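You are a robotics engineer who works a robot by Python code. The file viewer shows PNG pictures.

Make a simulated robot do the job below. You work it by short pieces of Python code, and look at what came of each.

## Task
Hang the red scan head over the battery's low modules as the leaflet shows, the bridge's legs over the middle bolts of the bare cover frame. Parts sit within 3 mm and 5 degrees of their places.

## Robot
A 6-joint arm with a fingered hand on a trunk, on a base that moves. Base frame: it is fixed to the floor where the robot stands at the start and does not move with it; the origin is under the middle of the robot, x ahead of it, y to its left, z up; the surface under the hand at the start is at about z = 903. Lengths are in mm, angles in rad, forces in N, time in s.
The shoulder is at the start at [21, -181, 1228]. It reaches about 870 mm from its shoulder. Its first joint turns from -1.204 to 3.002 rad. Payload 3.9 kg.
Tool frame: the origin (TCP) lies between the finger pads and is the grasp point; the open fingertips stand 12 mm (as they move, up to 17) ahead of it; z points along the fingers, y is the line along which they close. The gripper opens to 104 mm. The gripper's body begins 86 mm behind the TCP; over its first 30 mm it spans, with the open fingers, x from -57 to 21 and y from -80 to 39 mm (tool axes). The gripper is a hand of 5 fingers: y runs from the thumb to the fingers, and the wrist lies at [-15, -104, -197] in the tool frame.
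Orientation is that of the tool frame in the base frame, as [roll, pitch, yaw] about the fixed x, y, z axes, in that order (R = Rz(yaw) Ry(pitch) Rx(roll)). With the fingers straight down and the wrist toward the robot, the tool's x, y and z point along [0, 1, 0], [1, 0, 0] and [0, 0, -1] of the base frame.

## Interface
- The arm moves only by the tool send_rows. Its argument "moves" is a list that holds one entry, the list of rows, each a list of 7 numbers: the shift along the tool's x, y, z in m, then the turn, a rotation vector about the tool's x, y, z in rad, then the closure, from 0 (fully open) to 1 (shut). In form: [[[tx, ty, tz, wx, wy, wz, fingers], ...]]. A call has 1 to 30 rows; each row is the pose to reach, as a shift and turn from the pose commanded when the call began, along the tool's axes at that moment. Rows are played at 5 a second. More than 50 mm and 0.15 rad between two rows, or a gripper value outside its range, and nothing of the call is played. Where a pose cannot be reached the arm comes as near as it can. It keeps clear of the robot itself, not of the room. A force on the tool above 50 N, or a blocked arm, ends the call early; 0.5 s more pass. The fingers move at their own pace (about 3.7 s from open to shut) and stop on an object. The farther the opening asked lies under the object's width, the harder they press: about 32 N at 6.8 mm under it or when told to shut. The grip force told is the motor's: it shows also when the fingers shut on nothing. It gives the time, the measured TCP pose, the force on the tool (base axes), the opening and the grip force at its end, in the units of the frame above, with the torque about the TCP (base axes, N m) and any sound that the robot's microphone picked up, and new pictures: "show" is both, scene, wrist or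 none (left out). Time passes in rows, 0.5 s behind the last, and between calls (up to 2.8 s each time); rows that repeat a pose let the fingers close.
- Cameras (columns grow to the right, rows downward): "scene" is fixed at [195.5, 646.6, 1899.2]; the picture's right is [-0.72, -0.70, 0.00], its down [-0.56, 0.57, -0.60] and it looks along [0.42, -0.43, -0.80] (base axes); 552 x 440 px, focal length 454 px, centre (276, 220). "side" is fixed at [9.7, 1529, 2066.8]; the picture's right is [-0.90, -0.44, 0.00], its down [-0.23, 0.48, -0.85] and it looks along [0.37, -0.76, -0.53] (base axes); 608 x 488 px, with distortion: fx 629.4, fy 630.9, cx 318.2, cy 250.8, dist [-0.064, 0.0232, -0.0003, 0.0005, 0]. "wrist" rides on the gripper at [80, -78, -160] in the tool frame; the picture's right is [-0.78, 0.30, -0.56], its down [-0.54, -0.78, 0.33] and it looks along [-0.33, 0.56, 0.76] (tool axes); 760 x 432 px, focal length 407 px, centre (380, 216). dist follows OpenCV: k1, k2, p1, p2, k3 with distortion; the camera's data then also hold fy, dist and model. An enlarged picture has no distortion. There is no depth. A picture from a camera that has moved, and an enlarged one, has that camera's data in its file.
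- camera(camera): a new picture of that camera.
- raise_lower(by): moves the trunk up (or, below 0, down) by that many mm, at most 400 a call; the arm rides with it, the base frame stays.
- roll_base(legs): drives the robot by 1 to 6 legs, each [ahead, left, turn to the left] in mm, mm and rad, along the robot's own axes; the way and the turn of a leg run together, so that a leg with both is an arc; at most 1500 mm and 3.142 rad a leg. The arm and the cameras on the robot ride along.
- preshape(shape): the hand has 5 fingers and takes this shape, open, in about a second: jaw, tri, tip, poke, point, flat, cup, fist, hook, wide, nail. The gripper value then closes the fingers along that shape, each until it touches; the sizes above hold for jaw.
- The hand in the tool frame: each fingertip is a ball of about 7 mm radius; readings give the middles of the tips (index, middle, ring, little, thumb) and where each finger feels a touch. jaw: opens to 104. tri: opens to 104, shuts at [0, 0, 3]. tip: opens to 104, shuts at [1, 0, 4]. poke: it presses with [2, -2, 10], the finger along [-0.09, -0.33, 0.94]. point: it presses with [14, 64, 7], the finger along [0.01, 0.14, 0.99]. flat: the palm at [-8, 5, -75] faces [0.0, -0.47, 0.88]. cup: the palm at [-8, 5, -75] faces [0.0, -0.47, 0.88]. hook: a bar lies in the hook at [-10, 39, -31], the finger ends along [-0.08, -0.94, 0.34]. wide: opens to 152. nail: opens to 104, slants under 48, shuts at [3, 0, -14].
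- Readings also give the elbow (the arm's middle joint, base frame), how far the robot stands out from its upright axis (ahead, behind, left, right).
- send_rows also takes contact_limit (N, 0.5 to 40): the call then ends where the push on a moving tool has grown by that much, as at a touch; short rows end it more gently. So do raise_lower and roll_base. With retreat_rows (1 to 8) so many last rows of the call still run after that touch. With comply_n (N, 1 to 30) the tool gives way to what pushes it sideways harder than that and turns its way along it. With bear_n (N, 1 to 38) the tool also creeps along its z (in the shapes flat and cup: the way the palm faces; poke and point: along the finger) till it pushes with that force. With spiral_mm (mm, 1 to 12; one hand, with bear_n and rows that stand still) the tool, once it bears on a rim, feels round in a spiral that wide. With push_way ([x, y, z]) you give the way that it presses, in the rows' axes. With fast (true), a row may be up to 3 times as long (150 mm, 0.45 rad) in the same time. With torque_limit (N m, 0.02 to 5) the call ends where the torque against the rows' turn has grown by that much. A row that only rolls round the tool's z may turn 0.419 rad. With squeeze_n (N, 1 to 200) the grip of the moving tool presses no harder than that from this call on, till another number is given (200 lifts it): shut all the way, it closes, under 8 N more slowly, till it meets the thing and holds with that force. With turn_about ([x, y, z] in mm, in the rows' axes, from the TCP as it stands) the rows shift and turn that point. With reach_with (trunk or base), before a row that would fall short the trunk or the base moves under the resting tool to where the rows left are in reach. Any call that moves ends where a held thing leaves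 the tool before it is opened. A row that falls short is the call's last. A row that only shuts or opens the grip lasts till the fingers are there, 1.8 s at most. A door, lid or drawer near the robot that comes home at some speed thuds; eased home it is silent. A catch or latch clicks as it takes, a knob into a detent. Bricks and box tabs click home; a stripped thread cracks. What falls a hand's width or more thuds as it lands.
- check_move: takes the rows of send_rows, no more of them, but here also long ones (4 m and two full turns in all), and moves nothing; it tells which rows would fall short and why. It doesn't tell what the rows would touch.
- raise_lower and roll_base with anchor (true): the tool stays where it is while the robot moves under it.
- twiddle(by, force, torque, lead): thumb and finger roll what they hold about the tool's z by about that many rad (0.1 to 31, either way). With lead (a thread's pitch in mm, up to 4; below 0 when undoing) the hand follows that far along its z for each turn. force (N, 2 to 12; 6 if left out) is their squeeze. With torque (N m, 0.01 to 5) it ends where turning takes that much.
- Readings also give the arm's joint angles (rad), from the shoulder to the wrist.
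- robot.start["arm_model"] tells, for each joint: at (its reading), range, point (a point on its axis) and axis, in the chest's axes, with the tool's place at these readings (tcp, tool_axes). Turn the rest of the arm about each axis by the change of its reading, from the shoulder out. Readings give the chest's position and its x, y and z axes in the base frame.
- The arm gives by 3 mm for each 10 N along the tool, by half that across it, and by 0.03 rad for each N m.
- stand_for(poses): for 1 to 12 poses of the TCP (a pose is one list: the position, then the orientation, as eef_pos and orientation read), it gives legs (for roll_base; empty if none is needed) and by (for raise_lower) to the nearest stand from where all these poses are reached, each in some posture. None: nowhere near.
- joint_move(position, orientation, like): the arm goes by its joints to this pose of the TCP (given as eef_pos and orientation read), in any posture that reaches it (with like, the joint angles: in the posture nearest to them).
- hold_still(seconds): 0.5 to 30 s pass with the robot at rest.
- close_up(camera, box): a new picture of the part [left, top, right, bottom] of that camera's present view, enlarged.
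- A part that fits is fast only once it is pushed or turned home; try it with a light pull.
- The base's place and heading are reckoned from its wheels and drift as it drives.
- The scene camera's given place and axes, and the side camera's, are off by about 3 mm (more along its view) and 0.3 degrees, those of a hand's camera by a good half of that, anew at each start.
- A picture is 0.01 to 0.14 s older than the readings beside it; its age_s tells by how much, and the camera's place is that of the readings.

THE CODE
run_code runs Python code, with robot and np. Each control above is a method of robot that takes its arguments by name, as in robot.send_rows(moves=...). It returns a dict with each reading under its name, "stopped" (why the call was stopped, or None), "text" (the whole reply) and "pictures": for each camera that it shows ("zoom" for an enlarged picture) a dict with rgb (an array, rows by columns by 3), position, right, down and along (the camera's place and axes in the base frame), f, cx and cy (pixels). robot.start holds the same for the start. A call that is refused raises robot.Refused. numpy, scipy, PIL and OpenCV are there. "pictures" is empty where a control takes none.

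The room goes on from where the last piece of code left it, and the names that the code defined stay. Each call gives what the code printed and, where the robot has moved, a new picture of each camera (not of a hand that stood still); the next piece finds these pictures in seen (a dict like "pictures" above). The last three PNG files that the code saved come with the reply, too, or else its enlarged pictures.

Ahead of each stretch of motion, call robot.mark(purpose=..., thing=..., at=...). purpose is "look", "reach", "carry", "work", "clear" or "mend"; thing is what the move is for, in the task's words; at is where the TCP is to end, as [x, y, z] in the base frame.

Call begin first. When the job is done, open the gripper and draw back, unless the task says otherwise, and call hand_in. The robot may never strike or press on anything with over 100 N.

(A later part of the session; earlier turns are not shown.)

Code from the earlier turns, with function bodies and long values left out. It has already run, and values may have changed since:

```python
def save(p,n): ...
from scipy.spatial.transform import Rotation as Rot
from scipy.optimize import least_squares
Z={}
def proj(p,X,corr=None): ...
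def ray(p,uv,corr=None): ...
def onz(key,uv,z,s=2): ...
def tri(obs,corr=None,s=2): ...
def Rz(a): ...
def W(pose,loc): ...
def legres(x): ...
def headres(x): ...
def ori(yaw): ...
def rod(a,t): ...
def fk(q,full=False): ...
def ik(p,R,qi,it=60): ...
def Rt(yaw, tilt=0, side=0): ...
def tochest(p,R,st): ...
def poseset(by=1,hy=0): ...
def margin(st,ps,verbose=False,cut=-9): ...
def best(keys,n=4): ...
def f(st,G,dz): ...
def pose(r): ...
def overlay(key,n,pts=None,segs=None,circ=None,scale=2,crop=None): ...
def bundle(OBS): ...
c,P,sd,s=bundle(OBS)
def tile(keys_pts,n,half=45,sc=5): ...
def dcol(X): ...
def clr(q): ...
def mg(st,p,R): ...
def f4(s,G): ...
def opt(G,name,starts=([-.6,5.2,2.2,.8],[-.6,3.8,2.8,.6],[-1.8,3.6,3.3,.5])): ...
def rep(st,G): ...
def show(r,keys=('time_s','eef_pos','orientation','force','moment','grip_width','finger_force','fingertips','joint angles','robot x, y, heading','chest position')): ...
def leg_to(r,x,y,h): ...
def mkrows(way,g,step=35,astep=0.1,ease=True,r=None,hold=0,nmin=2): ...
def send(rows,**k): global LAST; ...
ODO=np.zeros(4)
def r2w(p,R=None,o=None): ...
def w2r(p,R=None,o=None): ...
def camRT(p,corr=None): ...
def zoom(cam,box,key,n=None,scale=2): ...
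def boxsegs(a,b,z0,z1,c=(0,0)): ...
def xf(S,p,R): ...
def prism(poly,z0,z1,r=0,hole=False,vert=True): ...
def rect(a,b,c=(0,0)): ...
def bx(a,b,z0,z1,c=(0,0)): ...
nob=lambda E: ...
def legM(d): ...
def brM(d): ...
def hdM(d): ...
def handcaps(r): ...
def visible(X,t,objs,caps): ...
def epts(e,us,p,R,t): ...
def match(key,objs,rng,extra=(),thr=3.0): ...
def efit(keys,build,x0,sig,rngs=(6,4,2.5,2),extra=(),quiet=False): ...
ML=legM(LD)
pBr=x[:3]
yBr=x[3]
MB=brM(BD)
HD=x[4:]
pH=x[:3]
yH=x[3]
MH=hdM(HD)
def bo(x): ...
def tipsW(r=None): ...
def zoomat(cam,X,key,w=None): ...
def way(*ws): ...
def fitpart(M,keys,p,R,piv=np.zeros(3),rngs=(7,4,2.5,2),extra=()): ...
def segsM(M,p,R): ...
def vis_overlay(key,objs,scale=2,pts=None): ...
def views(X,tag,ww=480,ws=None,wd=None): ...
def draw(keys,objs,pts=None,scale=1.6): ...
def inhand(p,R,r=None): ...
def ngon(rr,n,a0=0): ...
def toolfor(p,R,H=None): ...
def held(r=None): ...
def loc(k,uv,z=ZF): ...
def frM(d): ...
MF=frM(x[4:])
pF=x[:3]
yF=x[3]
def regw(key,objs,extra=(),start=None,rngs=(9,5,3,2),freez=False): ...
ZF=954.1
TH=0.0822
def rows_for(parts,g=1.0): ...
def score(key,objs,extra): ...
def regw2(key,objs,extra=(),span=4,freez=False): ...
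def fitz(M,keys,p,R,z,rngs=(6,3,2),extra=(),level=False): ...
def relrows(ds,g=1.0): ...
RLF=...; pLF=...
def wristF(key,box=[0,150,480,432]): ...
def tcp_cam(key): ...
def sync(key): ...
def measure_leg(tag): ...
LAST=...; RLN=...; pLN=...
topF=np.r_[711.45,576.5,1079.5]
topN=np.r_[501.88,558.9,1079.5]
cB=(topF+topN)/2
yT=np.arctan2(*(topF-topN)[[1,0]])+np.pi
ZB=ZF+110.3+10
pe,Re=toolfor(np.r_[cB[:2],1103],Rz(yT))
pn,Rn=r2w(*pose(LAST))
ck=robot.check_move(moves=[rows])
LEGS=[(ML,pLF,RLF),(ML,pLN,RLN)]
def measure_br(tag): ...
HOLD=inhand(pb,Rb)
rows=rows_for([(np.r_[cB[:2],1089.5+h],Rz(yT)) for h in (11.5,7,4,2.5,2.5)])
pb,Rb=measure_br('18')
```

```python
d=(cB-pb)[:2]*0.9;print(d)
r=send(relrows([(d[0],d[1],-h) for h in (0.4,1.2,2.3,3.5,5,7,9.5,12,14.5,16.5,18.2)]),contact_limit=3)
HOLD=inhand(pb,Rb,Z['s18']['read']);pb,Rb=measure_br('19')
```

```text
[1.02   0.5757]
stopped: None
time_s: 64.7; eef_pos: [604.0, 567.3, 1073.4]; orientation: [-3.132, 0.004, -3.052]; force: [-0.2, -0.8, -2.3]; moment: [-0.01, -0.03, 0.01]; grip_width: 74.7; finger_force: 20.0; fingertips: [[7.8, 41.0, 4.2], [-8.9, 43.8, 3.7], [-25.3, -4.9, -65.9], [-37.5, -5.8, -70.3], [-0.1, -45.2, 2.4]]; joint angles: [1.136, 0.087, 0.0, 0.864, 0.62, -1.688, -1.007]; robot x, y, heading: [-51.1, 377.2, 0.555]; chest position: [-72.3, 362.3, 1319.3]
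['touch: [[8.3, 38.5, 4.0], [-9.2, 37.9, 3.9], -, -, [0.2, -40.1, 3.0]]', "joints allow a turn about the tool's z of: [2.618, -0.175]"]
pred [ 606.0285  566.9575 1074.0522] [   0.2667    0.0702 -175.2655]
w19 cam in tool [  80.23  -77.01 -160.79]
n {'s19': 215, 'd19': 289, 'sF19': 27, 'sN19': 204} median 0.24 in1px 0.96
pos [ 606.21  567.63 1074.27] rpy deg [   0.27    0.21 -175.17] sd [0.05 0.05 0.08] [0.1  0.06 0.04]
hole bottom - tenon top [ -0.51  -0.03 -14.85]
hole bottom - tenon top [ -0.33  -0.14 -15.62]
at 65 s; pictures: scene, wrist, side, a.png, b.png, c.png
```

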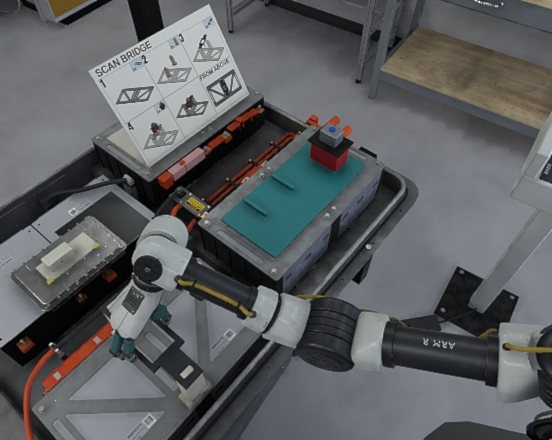

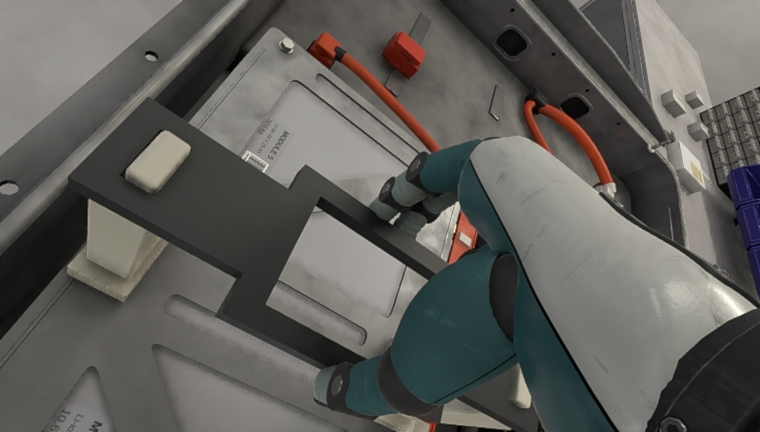

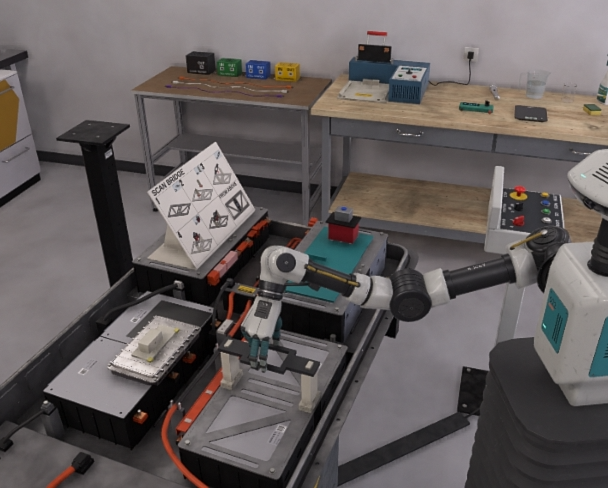

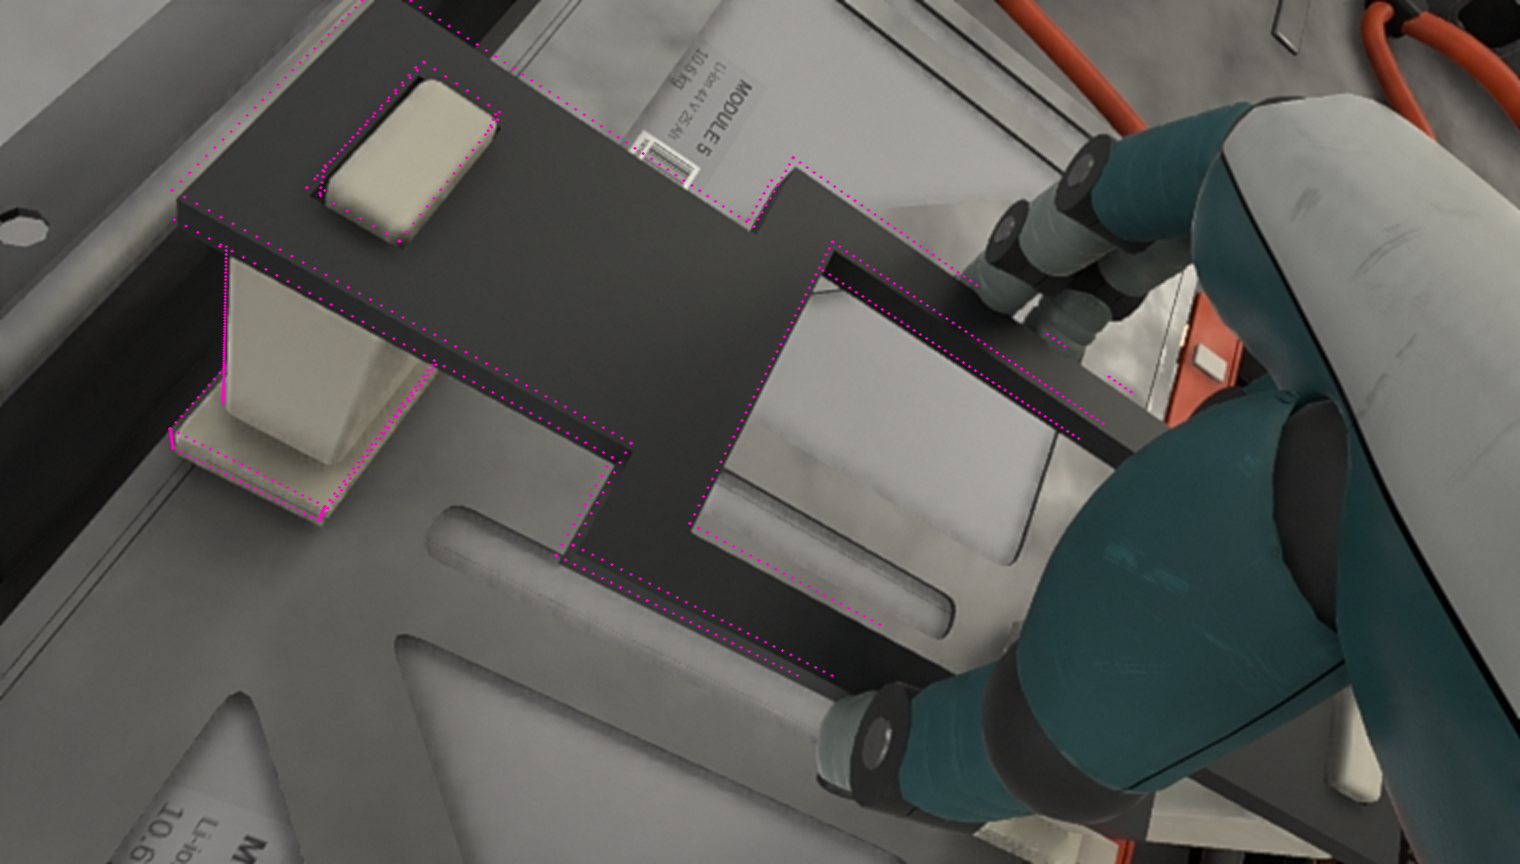

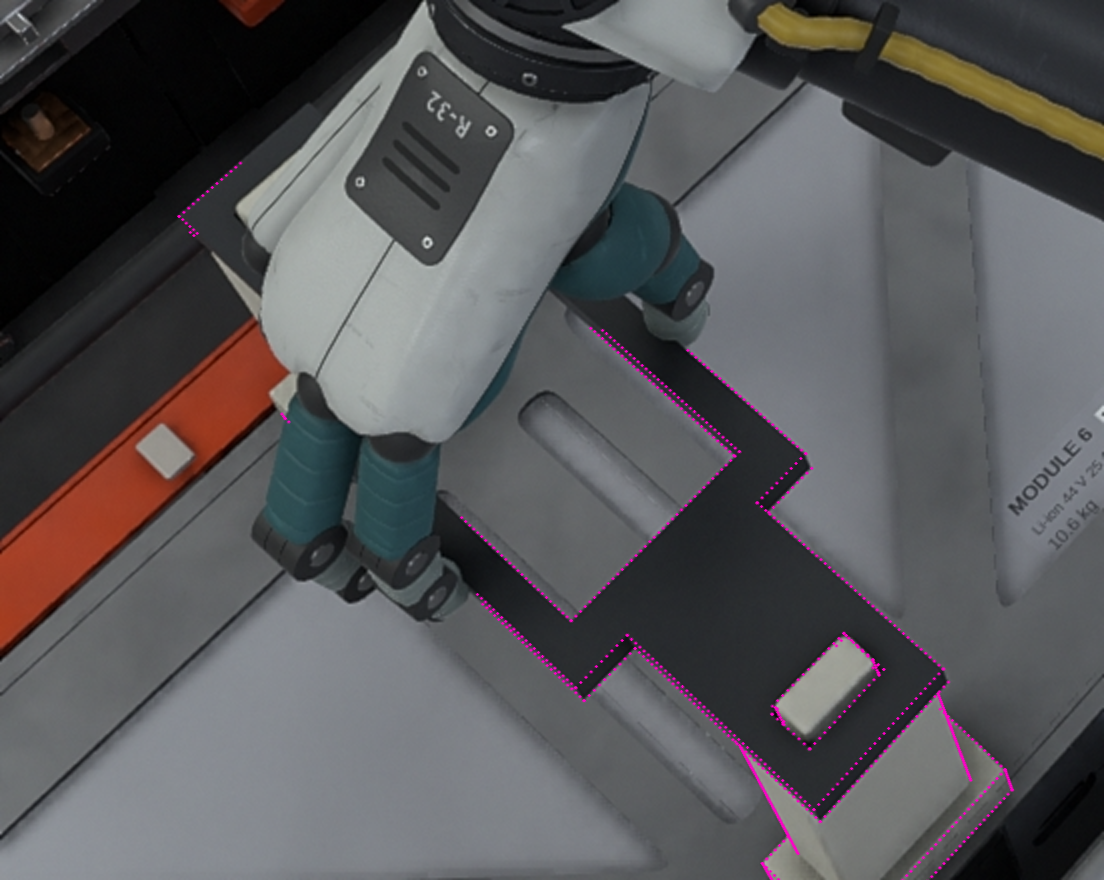

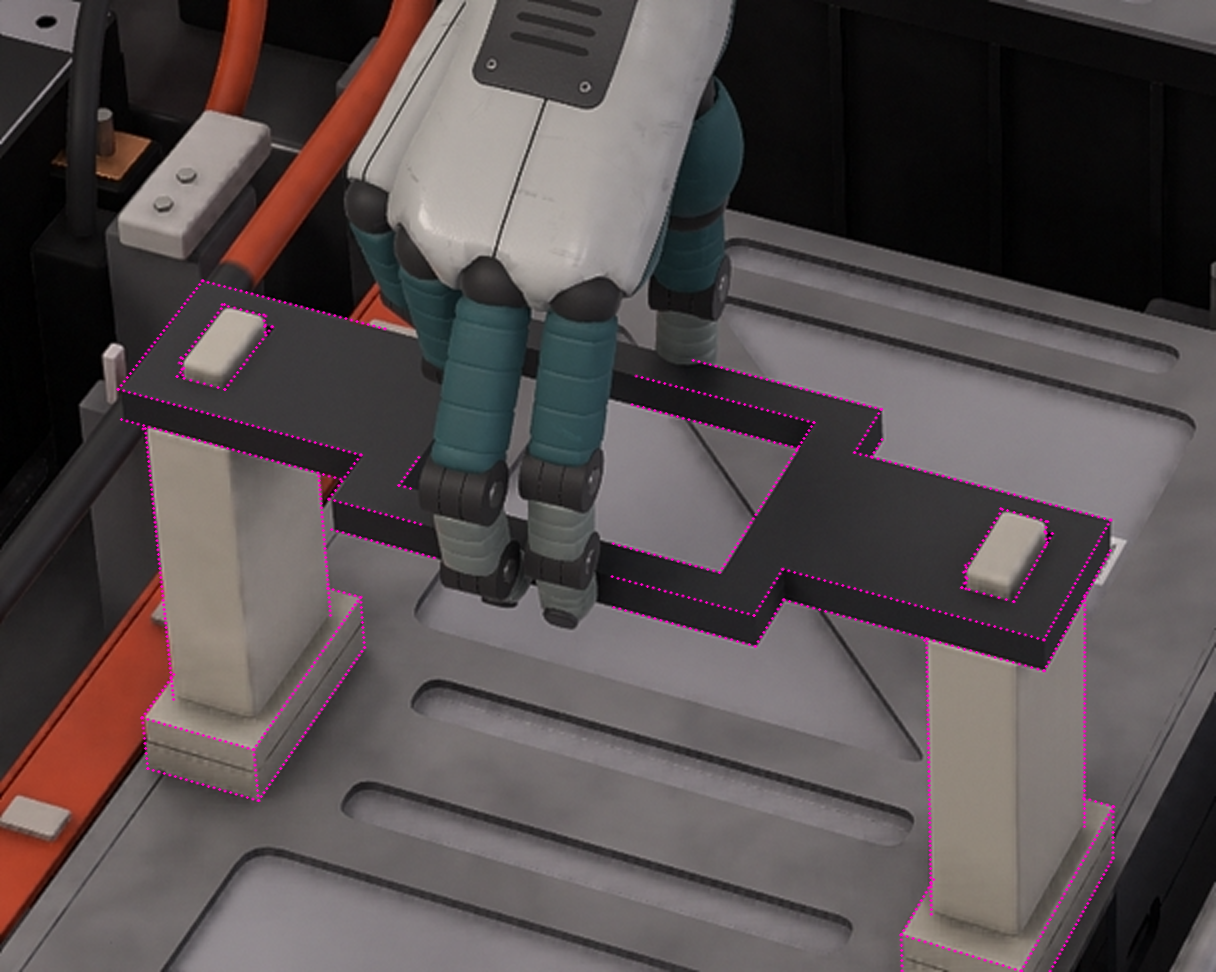

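```python
r=send(relrows([(0.2,0,-0.9)]),contact_limit=4)
robot.mark(purpose='clear',thing="bridge",at=[float(v) for v in pose(LAST)[0]])
r=send([[0,0,0,0,0,0,0.06]])
ODO[:]=[1.4,0.5,-0.005,-1.3]
gH=np.r_[pH[:2],1119.5]+Rz(TH)@[1.2,0,0]
pn,Rn=r2w(*pose(LAST))
rows=mkrows(way((pn+[0,0,28],Rn),(pn+[6,-30,62],Rz(-.06)@Rn),([680,300,1165],Rz(-.85)@Rn),(gH+[-2,60,62],Rt(TH)),(gH+[0,0,50],Rt(TH))),0.06,step=42,astep=.13,hold=1)
for i,rw in enumerate(rows): rw[6]=float(np.clip(0.06+0.03*max(0,i-4),0,0.3))
ck=robot.check_move(moves=[rows]);print(len(rows),ck['text'])
if r['grip_width']>90 and ck['text'].startswith('every row'):
    robot.mark(purpose='reach',thing="red scan head",at=[float(v) for v in w2r(gH)])
    r=send(rows)
    zoomat('side',cB+[0,0,-45],'d20',125);zoomat('scene',cB+[0,0,-30],'s20',160);zoomat('scene',cB,'s20b');zoomat('side',cB,'d20b')
    pBS,RBS=fitpart(MB,['s20','d20','s20b','d20b'],pb,Rb,extra=LEGS)
    for p_,R_ in ((pLF,RLF),(pLN,RLN)): fitpart(ML,['s20','d20'],p_,R_,rngs=(3,2),extra=[(MB,pBS,RBS)])
    wristF('w20',[60,100,520,432]);x=regw2('w20',[(MH,pH,Rz(yH))],span=4.8,freez=True);sync('w20')
    draw(['s20','d20','w20'],[(MB,pBS,RBS),(MH,pH,Rz(yH))]+LEGS)
```

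```text
stopped: None
time_s: 65.2; eef_pos: [603.5, 566.9, 1072.4]; orientation: [-3.132, 0.004, -3.052]; force: [0.8, 0.7, 0.7]; moment: [0.05, 0.01, 0.03]; grip_width: 74.7; finger_force: 20.5; fingertips: [[9.2, 41.8, 3.6], [-8.9, 43.8, 3.7], [-25.3, -4.9, -65.9], [-37.5, -5.8, -70.3], [-0.1, -45.2, 2.4]]; joint angles: [1.14, 0.089, 0.0, 0.853, 0.62, -1.682, -1.011]; robot x, y, heading: [-51.1, 377.2, 0.555]; chest position: [-72.8, 362.2, 1319.3]
['touch: [[8.6, 38.8, 4.0], [-8.6, 38.4, 4.1], -, -, [0.2, -40.5, 4.0]]', "joints allow a turn about the tool's z of: [2.618, -0.175]"]
stopped: None
time_s: 66.8; eef_pos: [605.1, 567.0, 1072.1]; orientation: [-3.132, 0.003, -3.052]; force: [0.4, -0.7, -0.5]; moment: [0.0, 0.03, 0.01]; grip_width: 94.7; finger_force: 0.1; fingertips: [[8.5, 55.2, 4.0], [-8.7, 55.8, 3.8], [-25.0, -7.4, -57.3], [-35.5, -8.2, -61.9], [0.2, -55.7, 1.5]]; joint angles: [1.138, 0.089, 0.0, 0.855, 0.62, -1.684, -1.011]; robot x, y, heading: [-51.1, 377.2, 0.555]; chest position: [-72.6, 362.2, 1319.3]
['mean force: [0.17, 0.28, 0.21]', "joints allow a turn about the tool's z of: [2.618, -0.175]"]
20 every row is in reach
fingertips at the last pose, as now bent (base frame): [[748.0, -55.0, 1167.0], [751.0, -73.0, 1167.0], [689.0, -94.0, 1228.0], [689.0, -105.0, 1233.0], [638.0, -74.0, 1169.0]]
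stopped: None
time_s: 72.1; eef_pos: [691.7, -68.1, 1171.3]; orientation: [-3.138, -0.001, 1.658]; force: [-0.4, 0.2, -0.3]; moment: [-0.02, 0.0, 0.0]; grip_width: 75.0; finger_force: 0.1; fingertips: [[8.8, 42.5, 4.3], [-8.8, 44.2, 3.8], [-24.9, -6.9, -55.8], [-37.3, -7.7, -62.3], [0.4, -45.3, 3.1]]; joint angles: [0.944, 1.148, 0.0, 0.862, 0.805, -1.415, -0.237]; robot x, y, heading: [-51.1, 377.2, 0.555]; chest position: [-74.1, 358.3, 1319.0]
["joints allow a turn about the tool's z of: [1.396, -0.175]"]
n {'s20': 422, 'd20': 406, 's20b': 317, 'd20b': 396} median 0.24 in1px 0.94
pos [ 606.55  567.39 1073.65] rpy deg [  -0.18   -0.01 -175.05] sd [0.05 0.03 0.04] [0.05 0.04 0.03]
n {'s20': 97, 'd20': 126} median 0.26 in1px 0.92
pos [711.62 576.4  953.89] rpy deg [-0.03 -0.16  5.13] sd [0.2  0.19 0.26] [0.16 0.16 0.26]
n {'s20': 123, 'd20': 136} median 0.25 in1px 0.93
pos [502.01 558.93 953.74] rpy deg [ 0.11 -0.07  3.87] sd [0.12 0.13 0.23] [0.11 0.1  0.19]
w20 cam in tool [  80.96  -76.22 -159.15]
n {'w20': 152} median 0.19 in1px 0.78
odo [ 0.8596  0.8541 -0.0092  0.3362] [0.9953 0.2241 0.0026 0.4245] shift at tcp [-2.1   0.06  1.64]
tcp [ 690.64  -66.74 1170.53] rpy [-3.1385 -0.002   1.6502] ODO [ 2.3479  2.0106 -0.0092 -0.7651]
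at 72 s; pictures: scene, wrist, side, a.png, b.png, c.png
```

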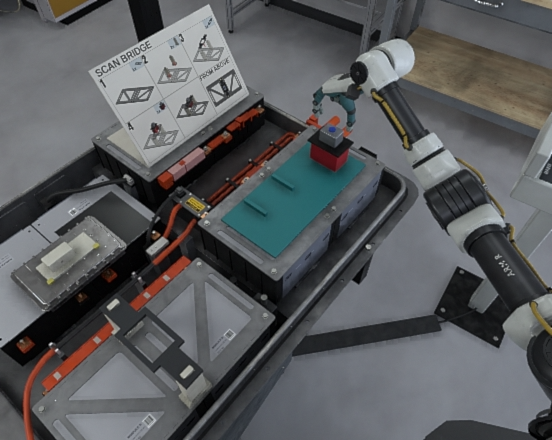

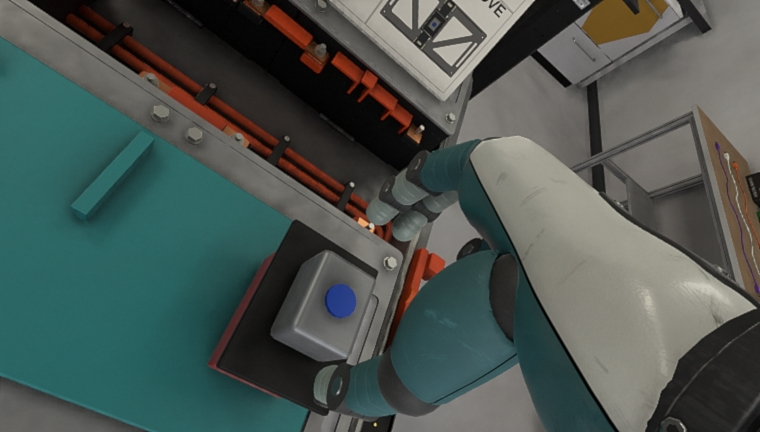

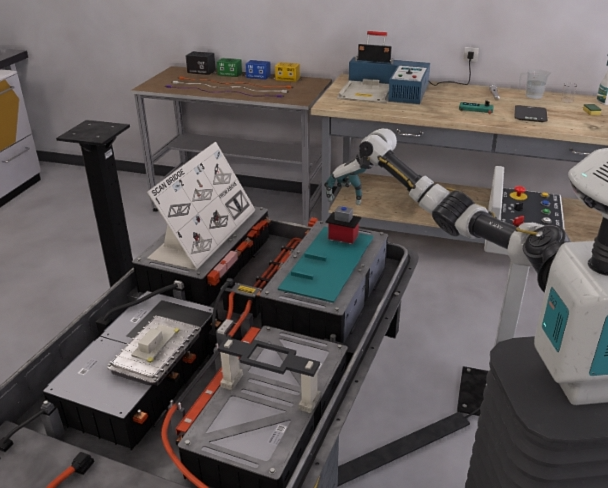

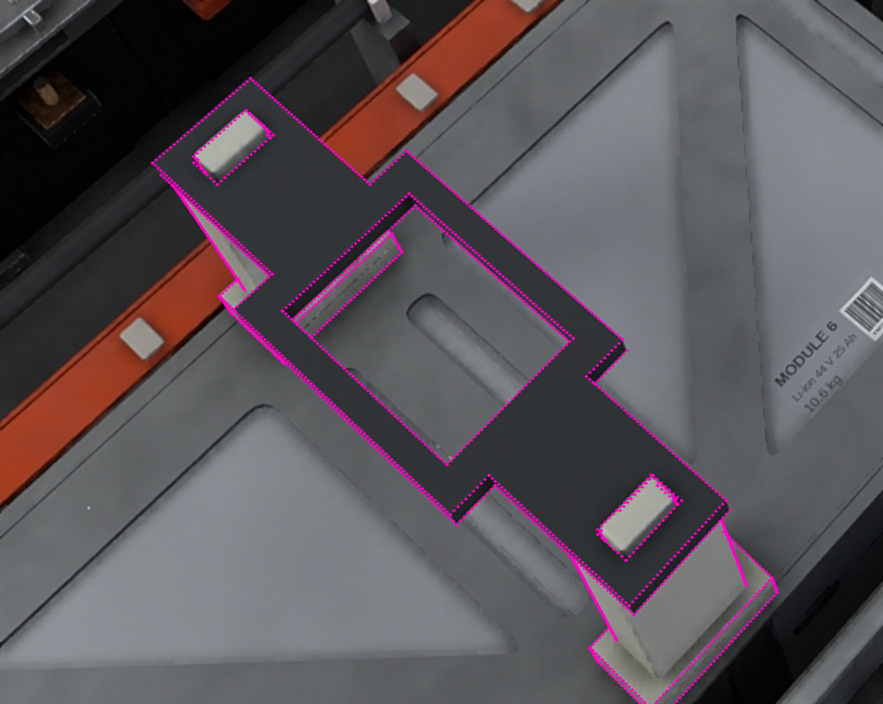

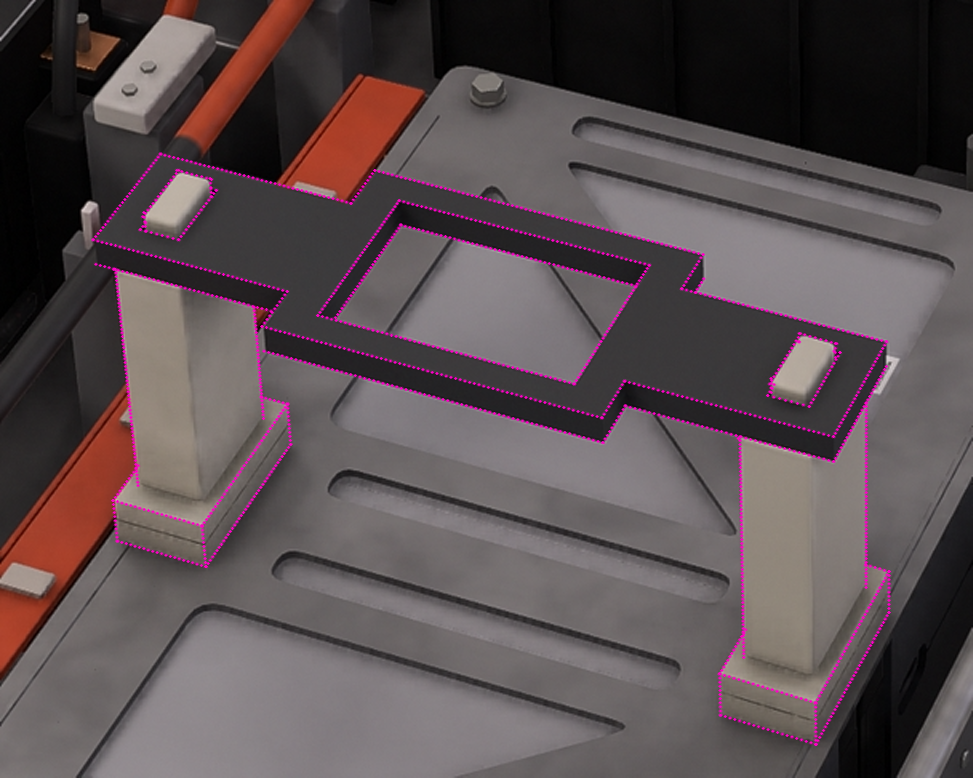

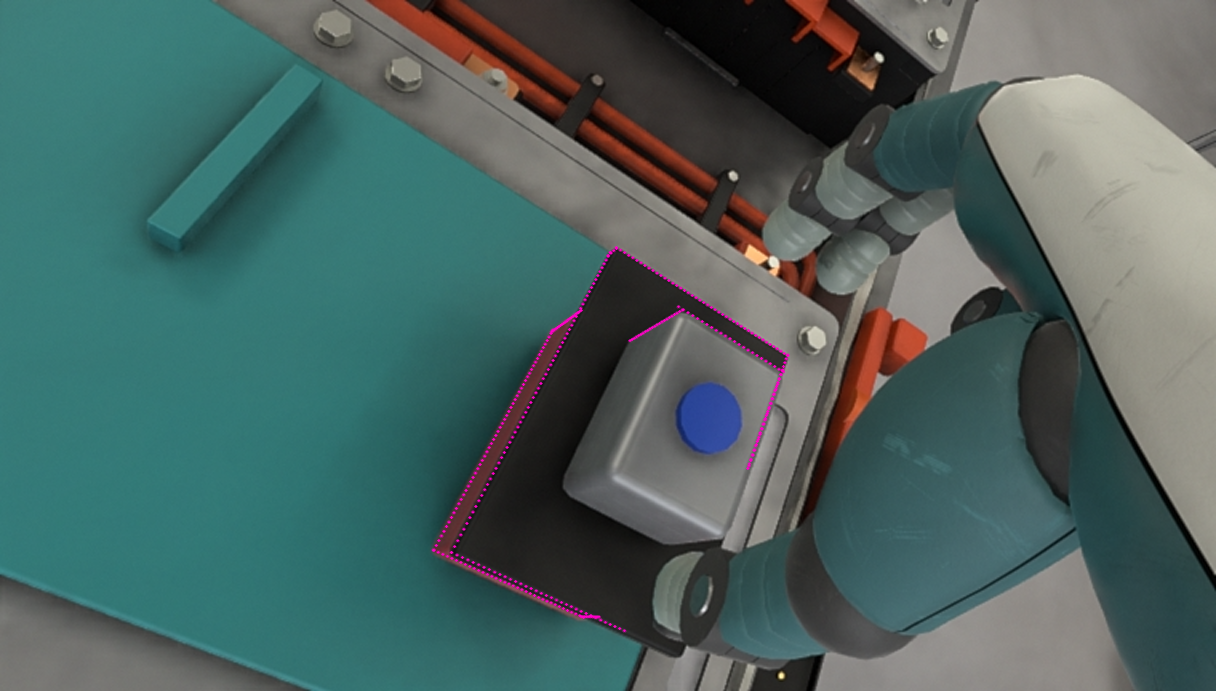

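```python
obs=[('mA1',(334,27)),('mA2',(404,73)),('mCf',(814,340)),('blue',(710.5,417))]
def fo(x):
    Z['w20']['odo']=x
    return np.r_[np.concatenate([proj(Z['w20'],P[k])[0]-np.array(uv)/1.6 for k,uv in obs]),(x[2]+.005)/.002]
s=least_squares(fo,[1,1,-.005,-1],x_scale=[1,1,.001,1]);print(s.x,s.fun.round(1));Z['w20']['odo']=s.x.copy();sync('w20')
zoomat('scene',pH+[0,0,50],'s21');zoomat('side',pH+[0,0,50],'d21')
def hdM(d,rr=(1,1.2,4)):
    rx,ry,px,py,kx,ky,z1,z2,z3=d
    return dict(E=prism(rect(rx,ry),0,z1,rr[0])+prism(rect(px,py),z1,z2,rr[1])+nob(prism(rect(kx,ky),z2,z3,rr[2])),B=[bx(rx-.5,ry-.5,.3,z1),bx(px-.5,py-.5,z1+.3,z2-.3),bx(kx-3,ky-3,z2,z3-1.5)])
o20=s.x.copy()
def bh(x):
    Z['w20']['odo']=o20+np.array([x[13],x[14],0,x[15]]);return [(hdM(x[4:13]),x[:3],Rz(x[3]))]
x,sd=efit(['s_head','d_legs','s21','d21','w20','w_all','w_hand0'],bh,np.r_[pH,yH,HD,0,0,0],[2,2,2,.03]+[2]*9+[1,1,1],rngs=(4,2.5,2));print(x,sd)
HD=x[4:13];pH=x[:3];yH=x[3];MH=hdM(HD);sync('w20')
draw(['w20','s21'],[(MH,pH,Rz(yH))],scale=2)
zoom('wrist',[355,0,535,102],'wl','c.png',scale=1)
```

```text
[ 0.9769 -0.0363 -0.0055 -0.7909] [-0.1 -0.3  0.9 -0.3 -0.  -0.7 -0.6  0.8 -0.3]
tcp [ 692.12  -67.37 1169.41] rpy [-3.1385 -0.002   1.6539] ODO [ 2.4609  1.1257 -0.0055 -1.8922]
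n {'s_head': 183, 'd_legs': 172, 's21': 181, 'd21': 185, 'w20': 138, 'w_all': 193, 'w_hand0': 193} median 0.24 in1px 1.0
[ 693.1525  -68.8485 1031.4174    0.0814   83.3077   55.488    97.1787   69.0066   49.9354   38.1892   61.1336   67.8648  102.8364    0.2061
   -0.3373   -1.5722] [0.0657 0.0872 0.1405 0.0011 0.1055 0.1782 0.1613 0.2066 0.1288 0.1744 0.1707 0.1889 0.1596 0.1477 0.1244 0.3461]
tcp [ 692.32  -67.7  1167.84] rpy [-3.1385 -0.002   1.6539] ODO [ 2.667   0.7884 -0.0055 -3.4644]
at 72 s; pictures: a.png, b.png, c.png
```

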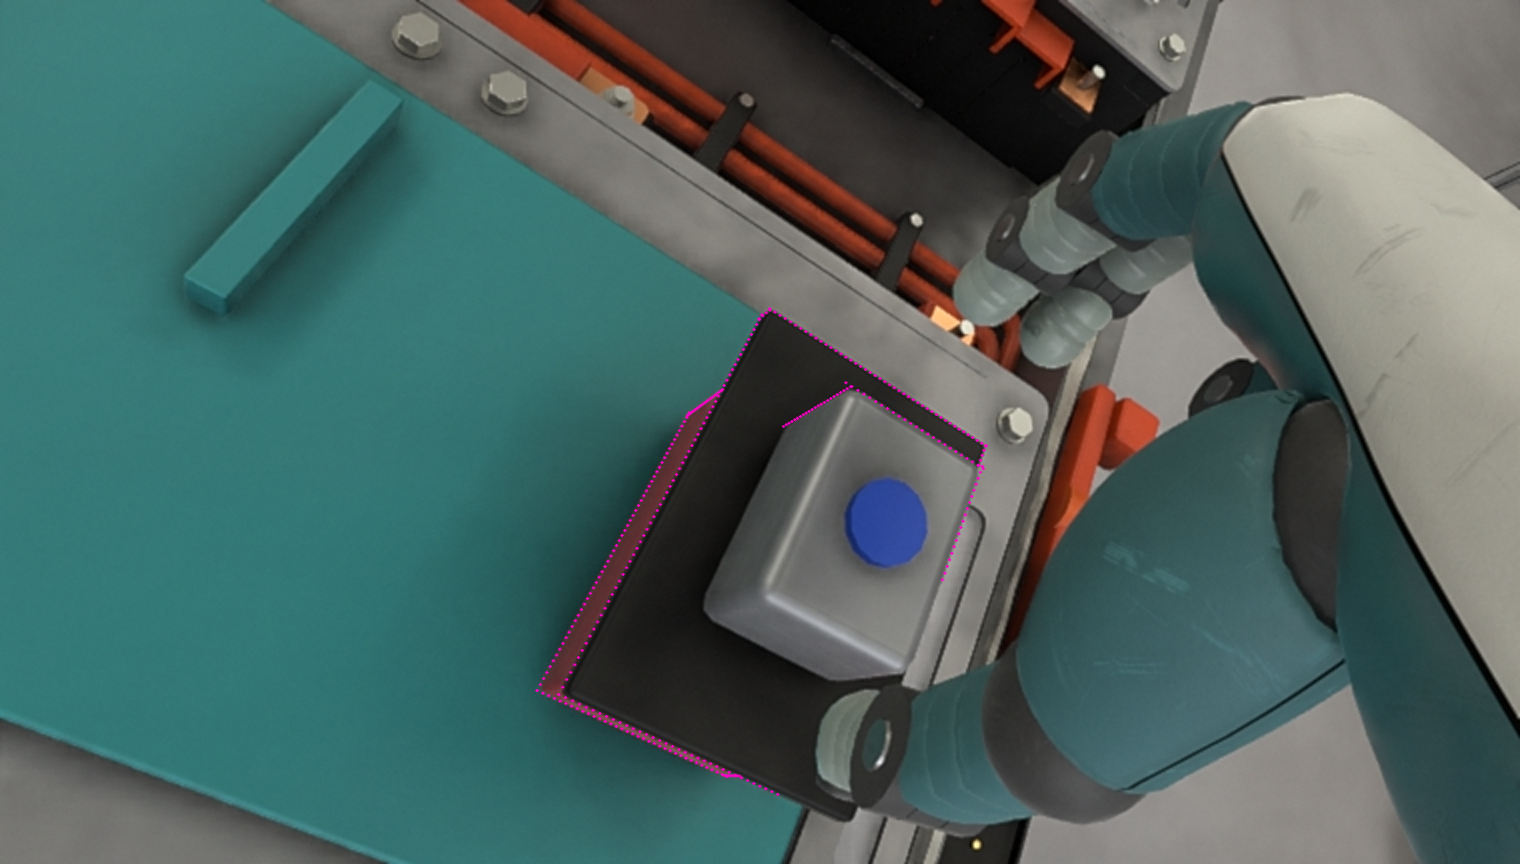

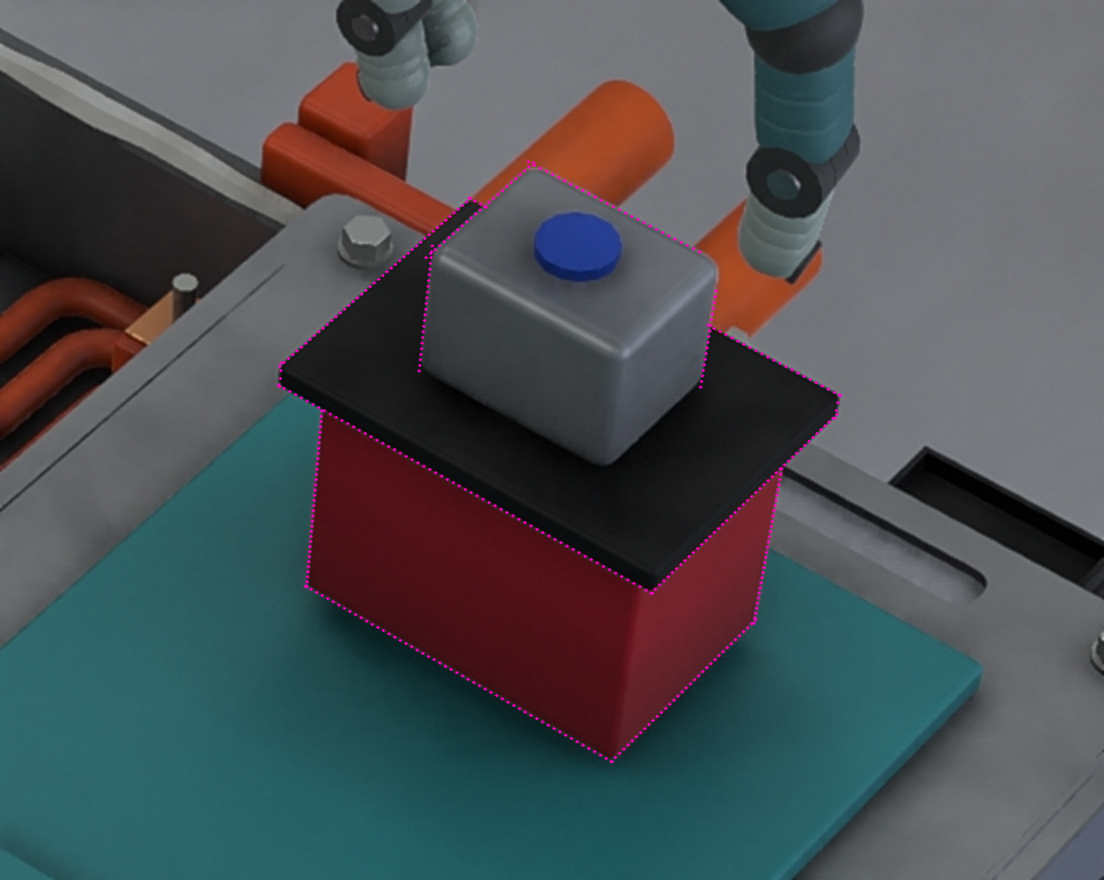

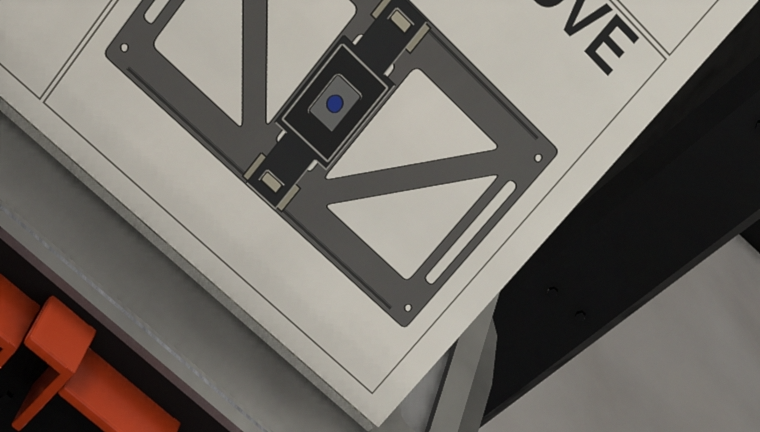

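```python
ODO[3]=-2.5
gH=np.r_[pH[:2],1119.5]+Rz(TH)@[1.2,0,0]
r=send(mkrows(way((gH+[0,0,26],Rt(TH)),(gH,Rt(TH))),(0.3,0.37),step=22,hold=1))
wristF('w22',[60,100,520,432]);x=regw2('w22',[(MH,pH,Rz(yH))],span=3.2,freez=True);sync('w22');TW=tipsW();print((TW-pH)@Rz(TH))
zoomat('scene',pH+[0,0,70],'s22');zoomat('side',pH+[0,0,70],'d22')
for k,n in (('d22','a.png'),('s22','b.png')): overlay(k,n,circ=[(TW[0],7),(TW[1],7),(TW[4],8)],scale=1.5)
```

```text
stopped: None
time_s: 73.7; eef_pos: [695.9, -69.5, 1120.7]; orientation: [-3.136, -0.001, 1.656]; force: [0.4, -1.2, -0.5]; moment: [0.01, 0.0, 0.01]; grip_width: 67.5; finger_force: 0.1; fingertips: [[9.4, 39.4, 4.1], [-9.0, 40.3, 4.1], [-25.1, -7.3, -55.0], [-36.1, -8.4, -62.0], [0.0, -39.7, 3.5]]; joint angles: [0.778, 1.161, 0.0, 0.859, 0.908, -1.292, -0.218]; robot x, y, heading: [-51.1, 377.2, 0.555]; chest position: [-74.0, 358.4, 1319.0]
["joints allow a turn about the tool's z of: [1.396, -0.175]"]
w22 cam in tool [  80.68  -77.62 -159.59]
n {'w22': 119} median 0.04 in1px 0.98
odo [ 0.1791 -0.3167 -0.0028 -1.9894] [0.737  0.1655 0.002  0.2902] shift at tcp [-1.49 -0.9   0.51]
tcp [ 695.53  -69.73 1118.47] rpy [-3.1392  0.0006  1.6535] ODO [ 0.6784 -0.0139 -0.0028 -2.2288]
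[[ 41.6705   8.3391  82.7429]
 [ 42.5735 -10.0607  82.7194]
 [ -4.6926 -26.2278 142.0686]
 [ -5.7516 -37.2349 149.0636]
 [-37.4234  -1.0748  83.7758]]
at 74 s; pictures: scene, wrist, side, a.png, b.png
```

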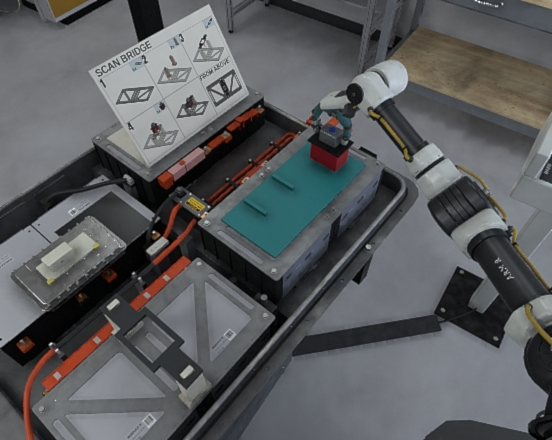

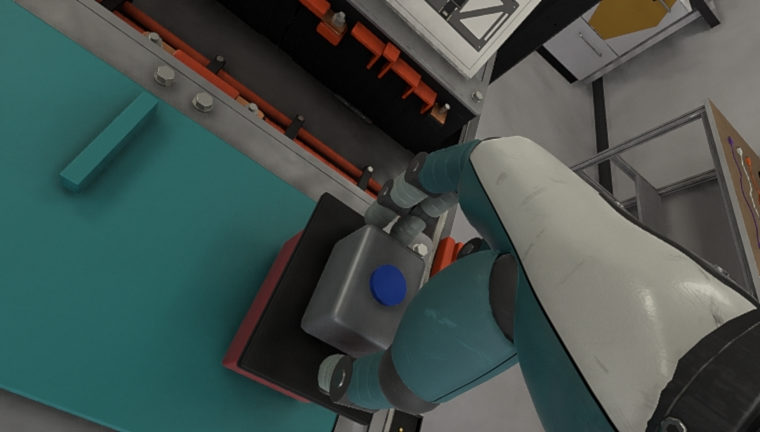

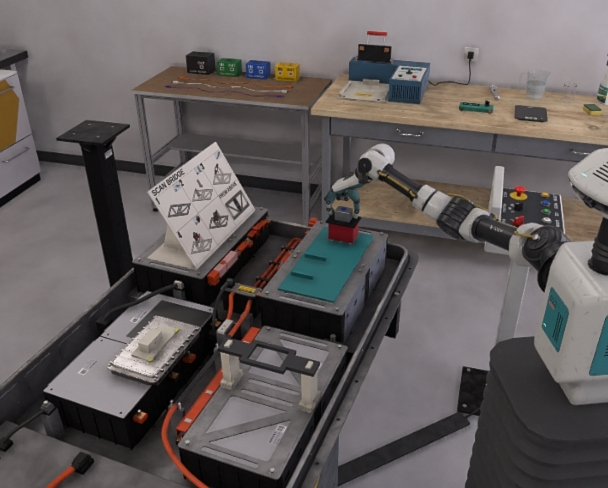

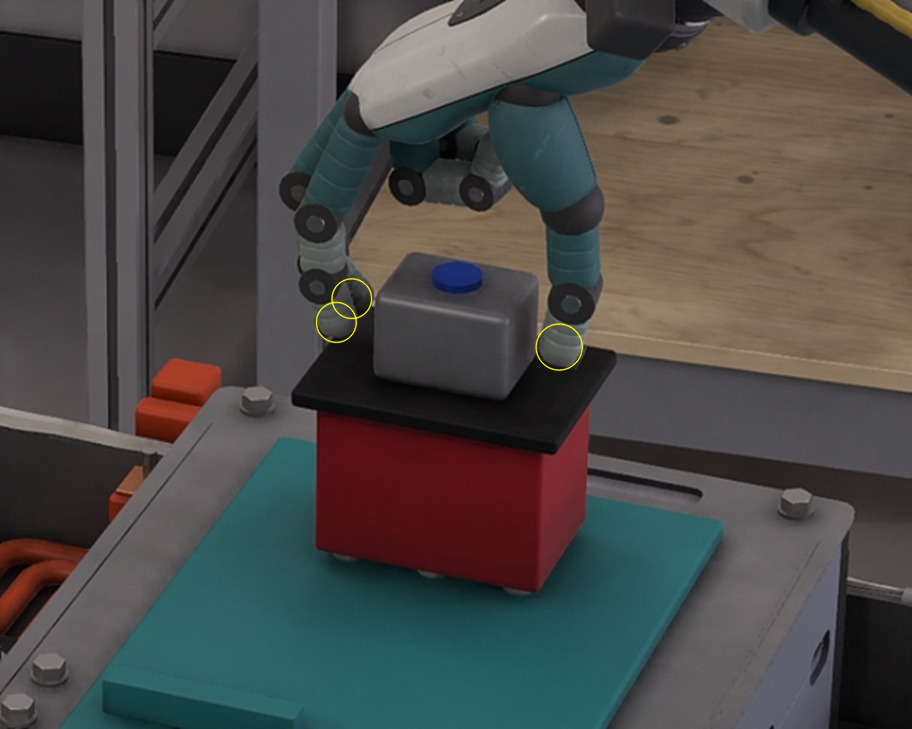

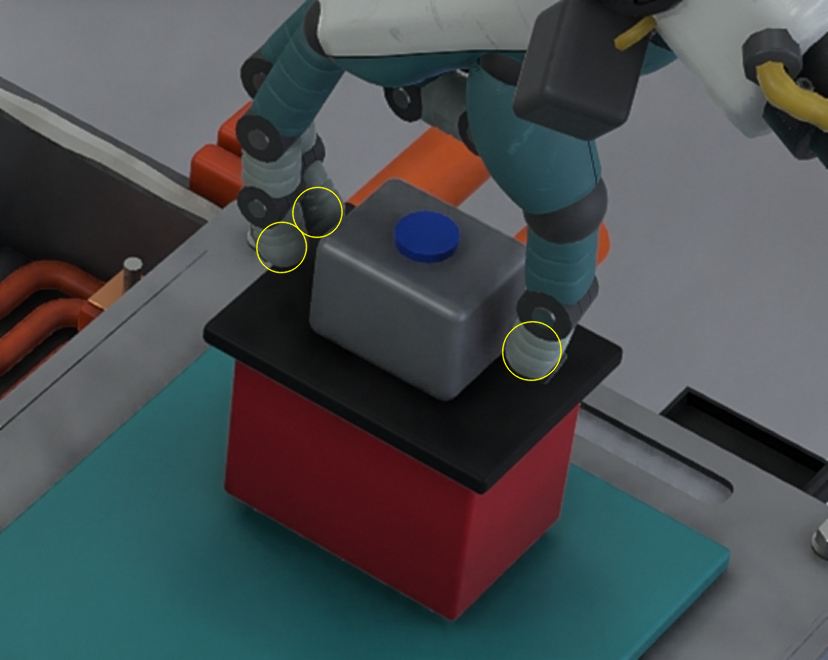

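```python
r=send(relrows([(-0.8,0.8,0.8)]*3),squeeze_n=24)
zoomat('scene',pH+[0,0,60],'s23');zoomat('side',pH+[0,0,60],'d23');wristF('w23',[60,100,520,432])
ph,Rh=fitpart(MH,['s23','d23'],pH,Rz(yH),rngs=(5,3,2))
x=regw2('w23',[(MH,ph,Rh)],span=3.2,freez=True);sync('w23');HOLD=inhand(ph,Rh);print(HOLD[0]);ph23,Rh23=ph,Rh
yW=Rot.from_matrix(RBS).as_euler('xyz')[2]+np.pi
ODO[2]=-0.005;ODO[[0,1,3]]+=tcp_cam('w23')[0]-r2w(pose(LAST)[0])
pe,Re=toolfor(pBS+[0,0,17],Rz(yW));pn,Rn=r2w(*pose(LAST))
rows=mkrows(way((pn+[0,2,22],Rn),(pn+[-2,55,55],Rn),([668,250,1192],Re),(pe+[5,-50,16],Re),(pe,Re)),1.0,step=36,hold=1)
ck=robot.check_move(moves=[rows]);print(len(rows),ck['text'])
if ck['text'].startswith('every row') and 38<r['grip_width']<52:
    robot.mark(purpose='carry',thing="red scan head",at=[float(v) for v in w2r(pe-[0,0,17+61])])
    r=send(rows)
    ph,Rh=held();print('pred',ph,Rot.from_matrix(Rh).as_euler('xyz',degrees=True))
    wristF('w24',[0,100,580,432]);zoomat('side',ph+[0,0,30],'d24');zoomat('scene',ph+[0,0,30],'s24',110)
    draw(['w24','s24','d24'],[(MH,ph,Rh),(MB,pBS,RBS),(MF,pF,Rz(yF))]+LEGS,scale=2)
```

```text
stopped: None
time_s: 74.7; eef_pos: [694.6, -68.8, 1121.7]; orientation: [-3.136, -0.003, 1.656]; force: [-0.4, 0.1, 0.0]; moment: [-0.01, -0.01, 0.02]; grip_width: 47.7; finger_force: 8.4; fingertips: [[8.6, 28.7, 4.2], [-9.1, 29.8, 4.1], [-25.1, -7.3, -55.0], [-37.0, -8.5, -62.7], [-0.1, -33.9, 4.4]]; joint angles: [0.761, 1.168, 0.0, 0.874, 0.922, -1.29, -0.206]; robot x, y, heading: [-51.1, 377.2, 0.555]; chest position: [-73.3, 358.6, 1319.3]
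['mean force: [0.44, 0.08, -0.04]', 'touch: [[9.2, 22.9, 3.2], -, -, -, [0.0, -26.8, 4.1]]', "joints allow a turn about the tool's z of: [1.396, -0.175]"]
w23 cam in tool [  79.98  -76.2  -159.34]
n {'s23': 148, 'd23': 157} median 0.24 in1px 1.0
pos [ 692.54  -69.2  1031.06] rpy deg [0.11 0.06 4.52] sd [0.16 0.24 0.26] [0.13 0.09 0.13]
n {'w23': 119} median 0.18 in1px 0.96
odo [ 0.2906  0.4123 -0.0047 -0.3718] [0.7244 0.1736 0.002  0.3458] shift at tcp [-1.09  0.29  1.86]
tcp [ 695.15  -68.73 1120.72] rpy [-3.1387 -0.0023  1.6535] ODO [ 2.3025  0.4161 -0.0047 -0.9816]
[-0.5288 -2.1433 89.6738]
22 every row is in reach
fingertips at the last pose, as now bent (base frame): [[632.0, 579.0, 1174.0], [635.0, 561.0, 1174.0], [599.0, 542.0, 1233.0], [600.0, 530.0, 1240.0], [570.0, 564.0, 1174.0]]
stopped: None
time_s: 80.1; eef_pos: [605.3, 568.7, 1176.9]; orientation: [-3.138, 0.003, 1.665]; force: [-0.1, -0.2, -4.0]; moment: [0.04, -0.04, -0.04]; grip_width: 39.0; finger_force: 24.7; fingertips: [[7.8, 27.5, 3.6], [-8.0, 26.8, 4.3], [-24.5, -5.5, -65.0], [-37.1, -5.8, -70.8], [-0.5, -32.3, 3.4]]; joint angles: [1.079, -0.192, 0.0, 1.182, -0.445, -1.686, 0.421]; robot x, y, heading: [-51.1, 377.2, 0.555]; chest position: [-72.7, 362.6, 1319.9]
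['touch: [[8.7, 22.9, 4.5], [-8.8, 23.0, 4.4], -, -, [-0.5, -26.4, 2.8]]', "joints allow a turn about the tool's z of: [1.047, -1.745]"]
pred [ 606.6589  568.1912 1086.2548] [-0.2309 -0.0585  5.0213]
w24 cam in tool [  79.43  -76.59 -159.46]
at 80 s; pictures: scene, wrist, side, a.png, b.png, c.png
```

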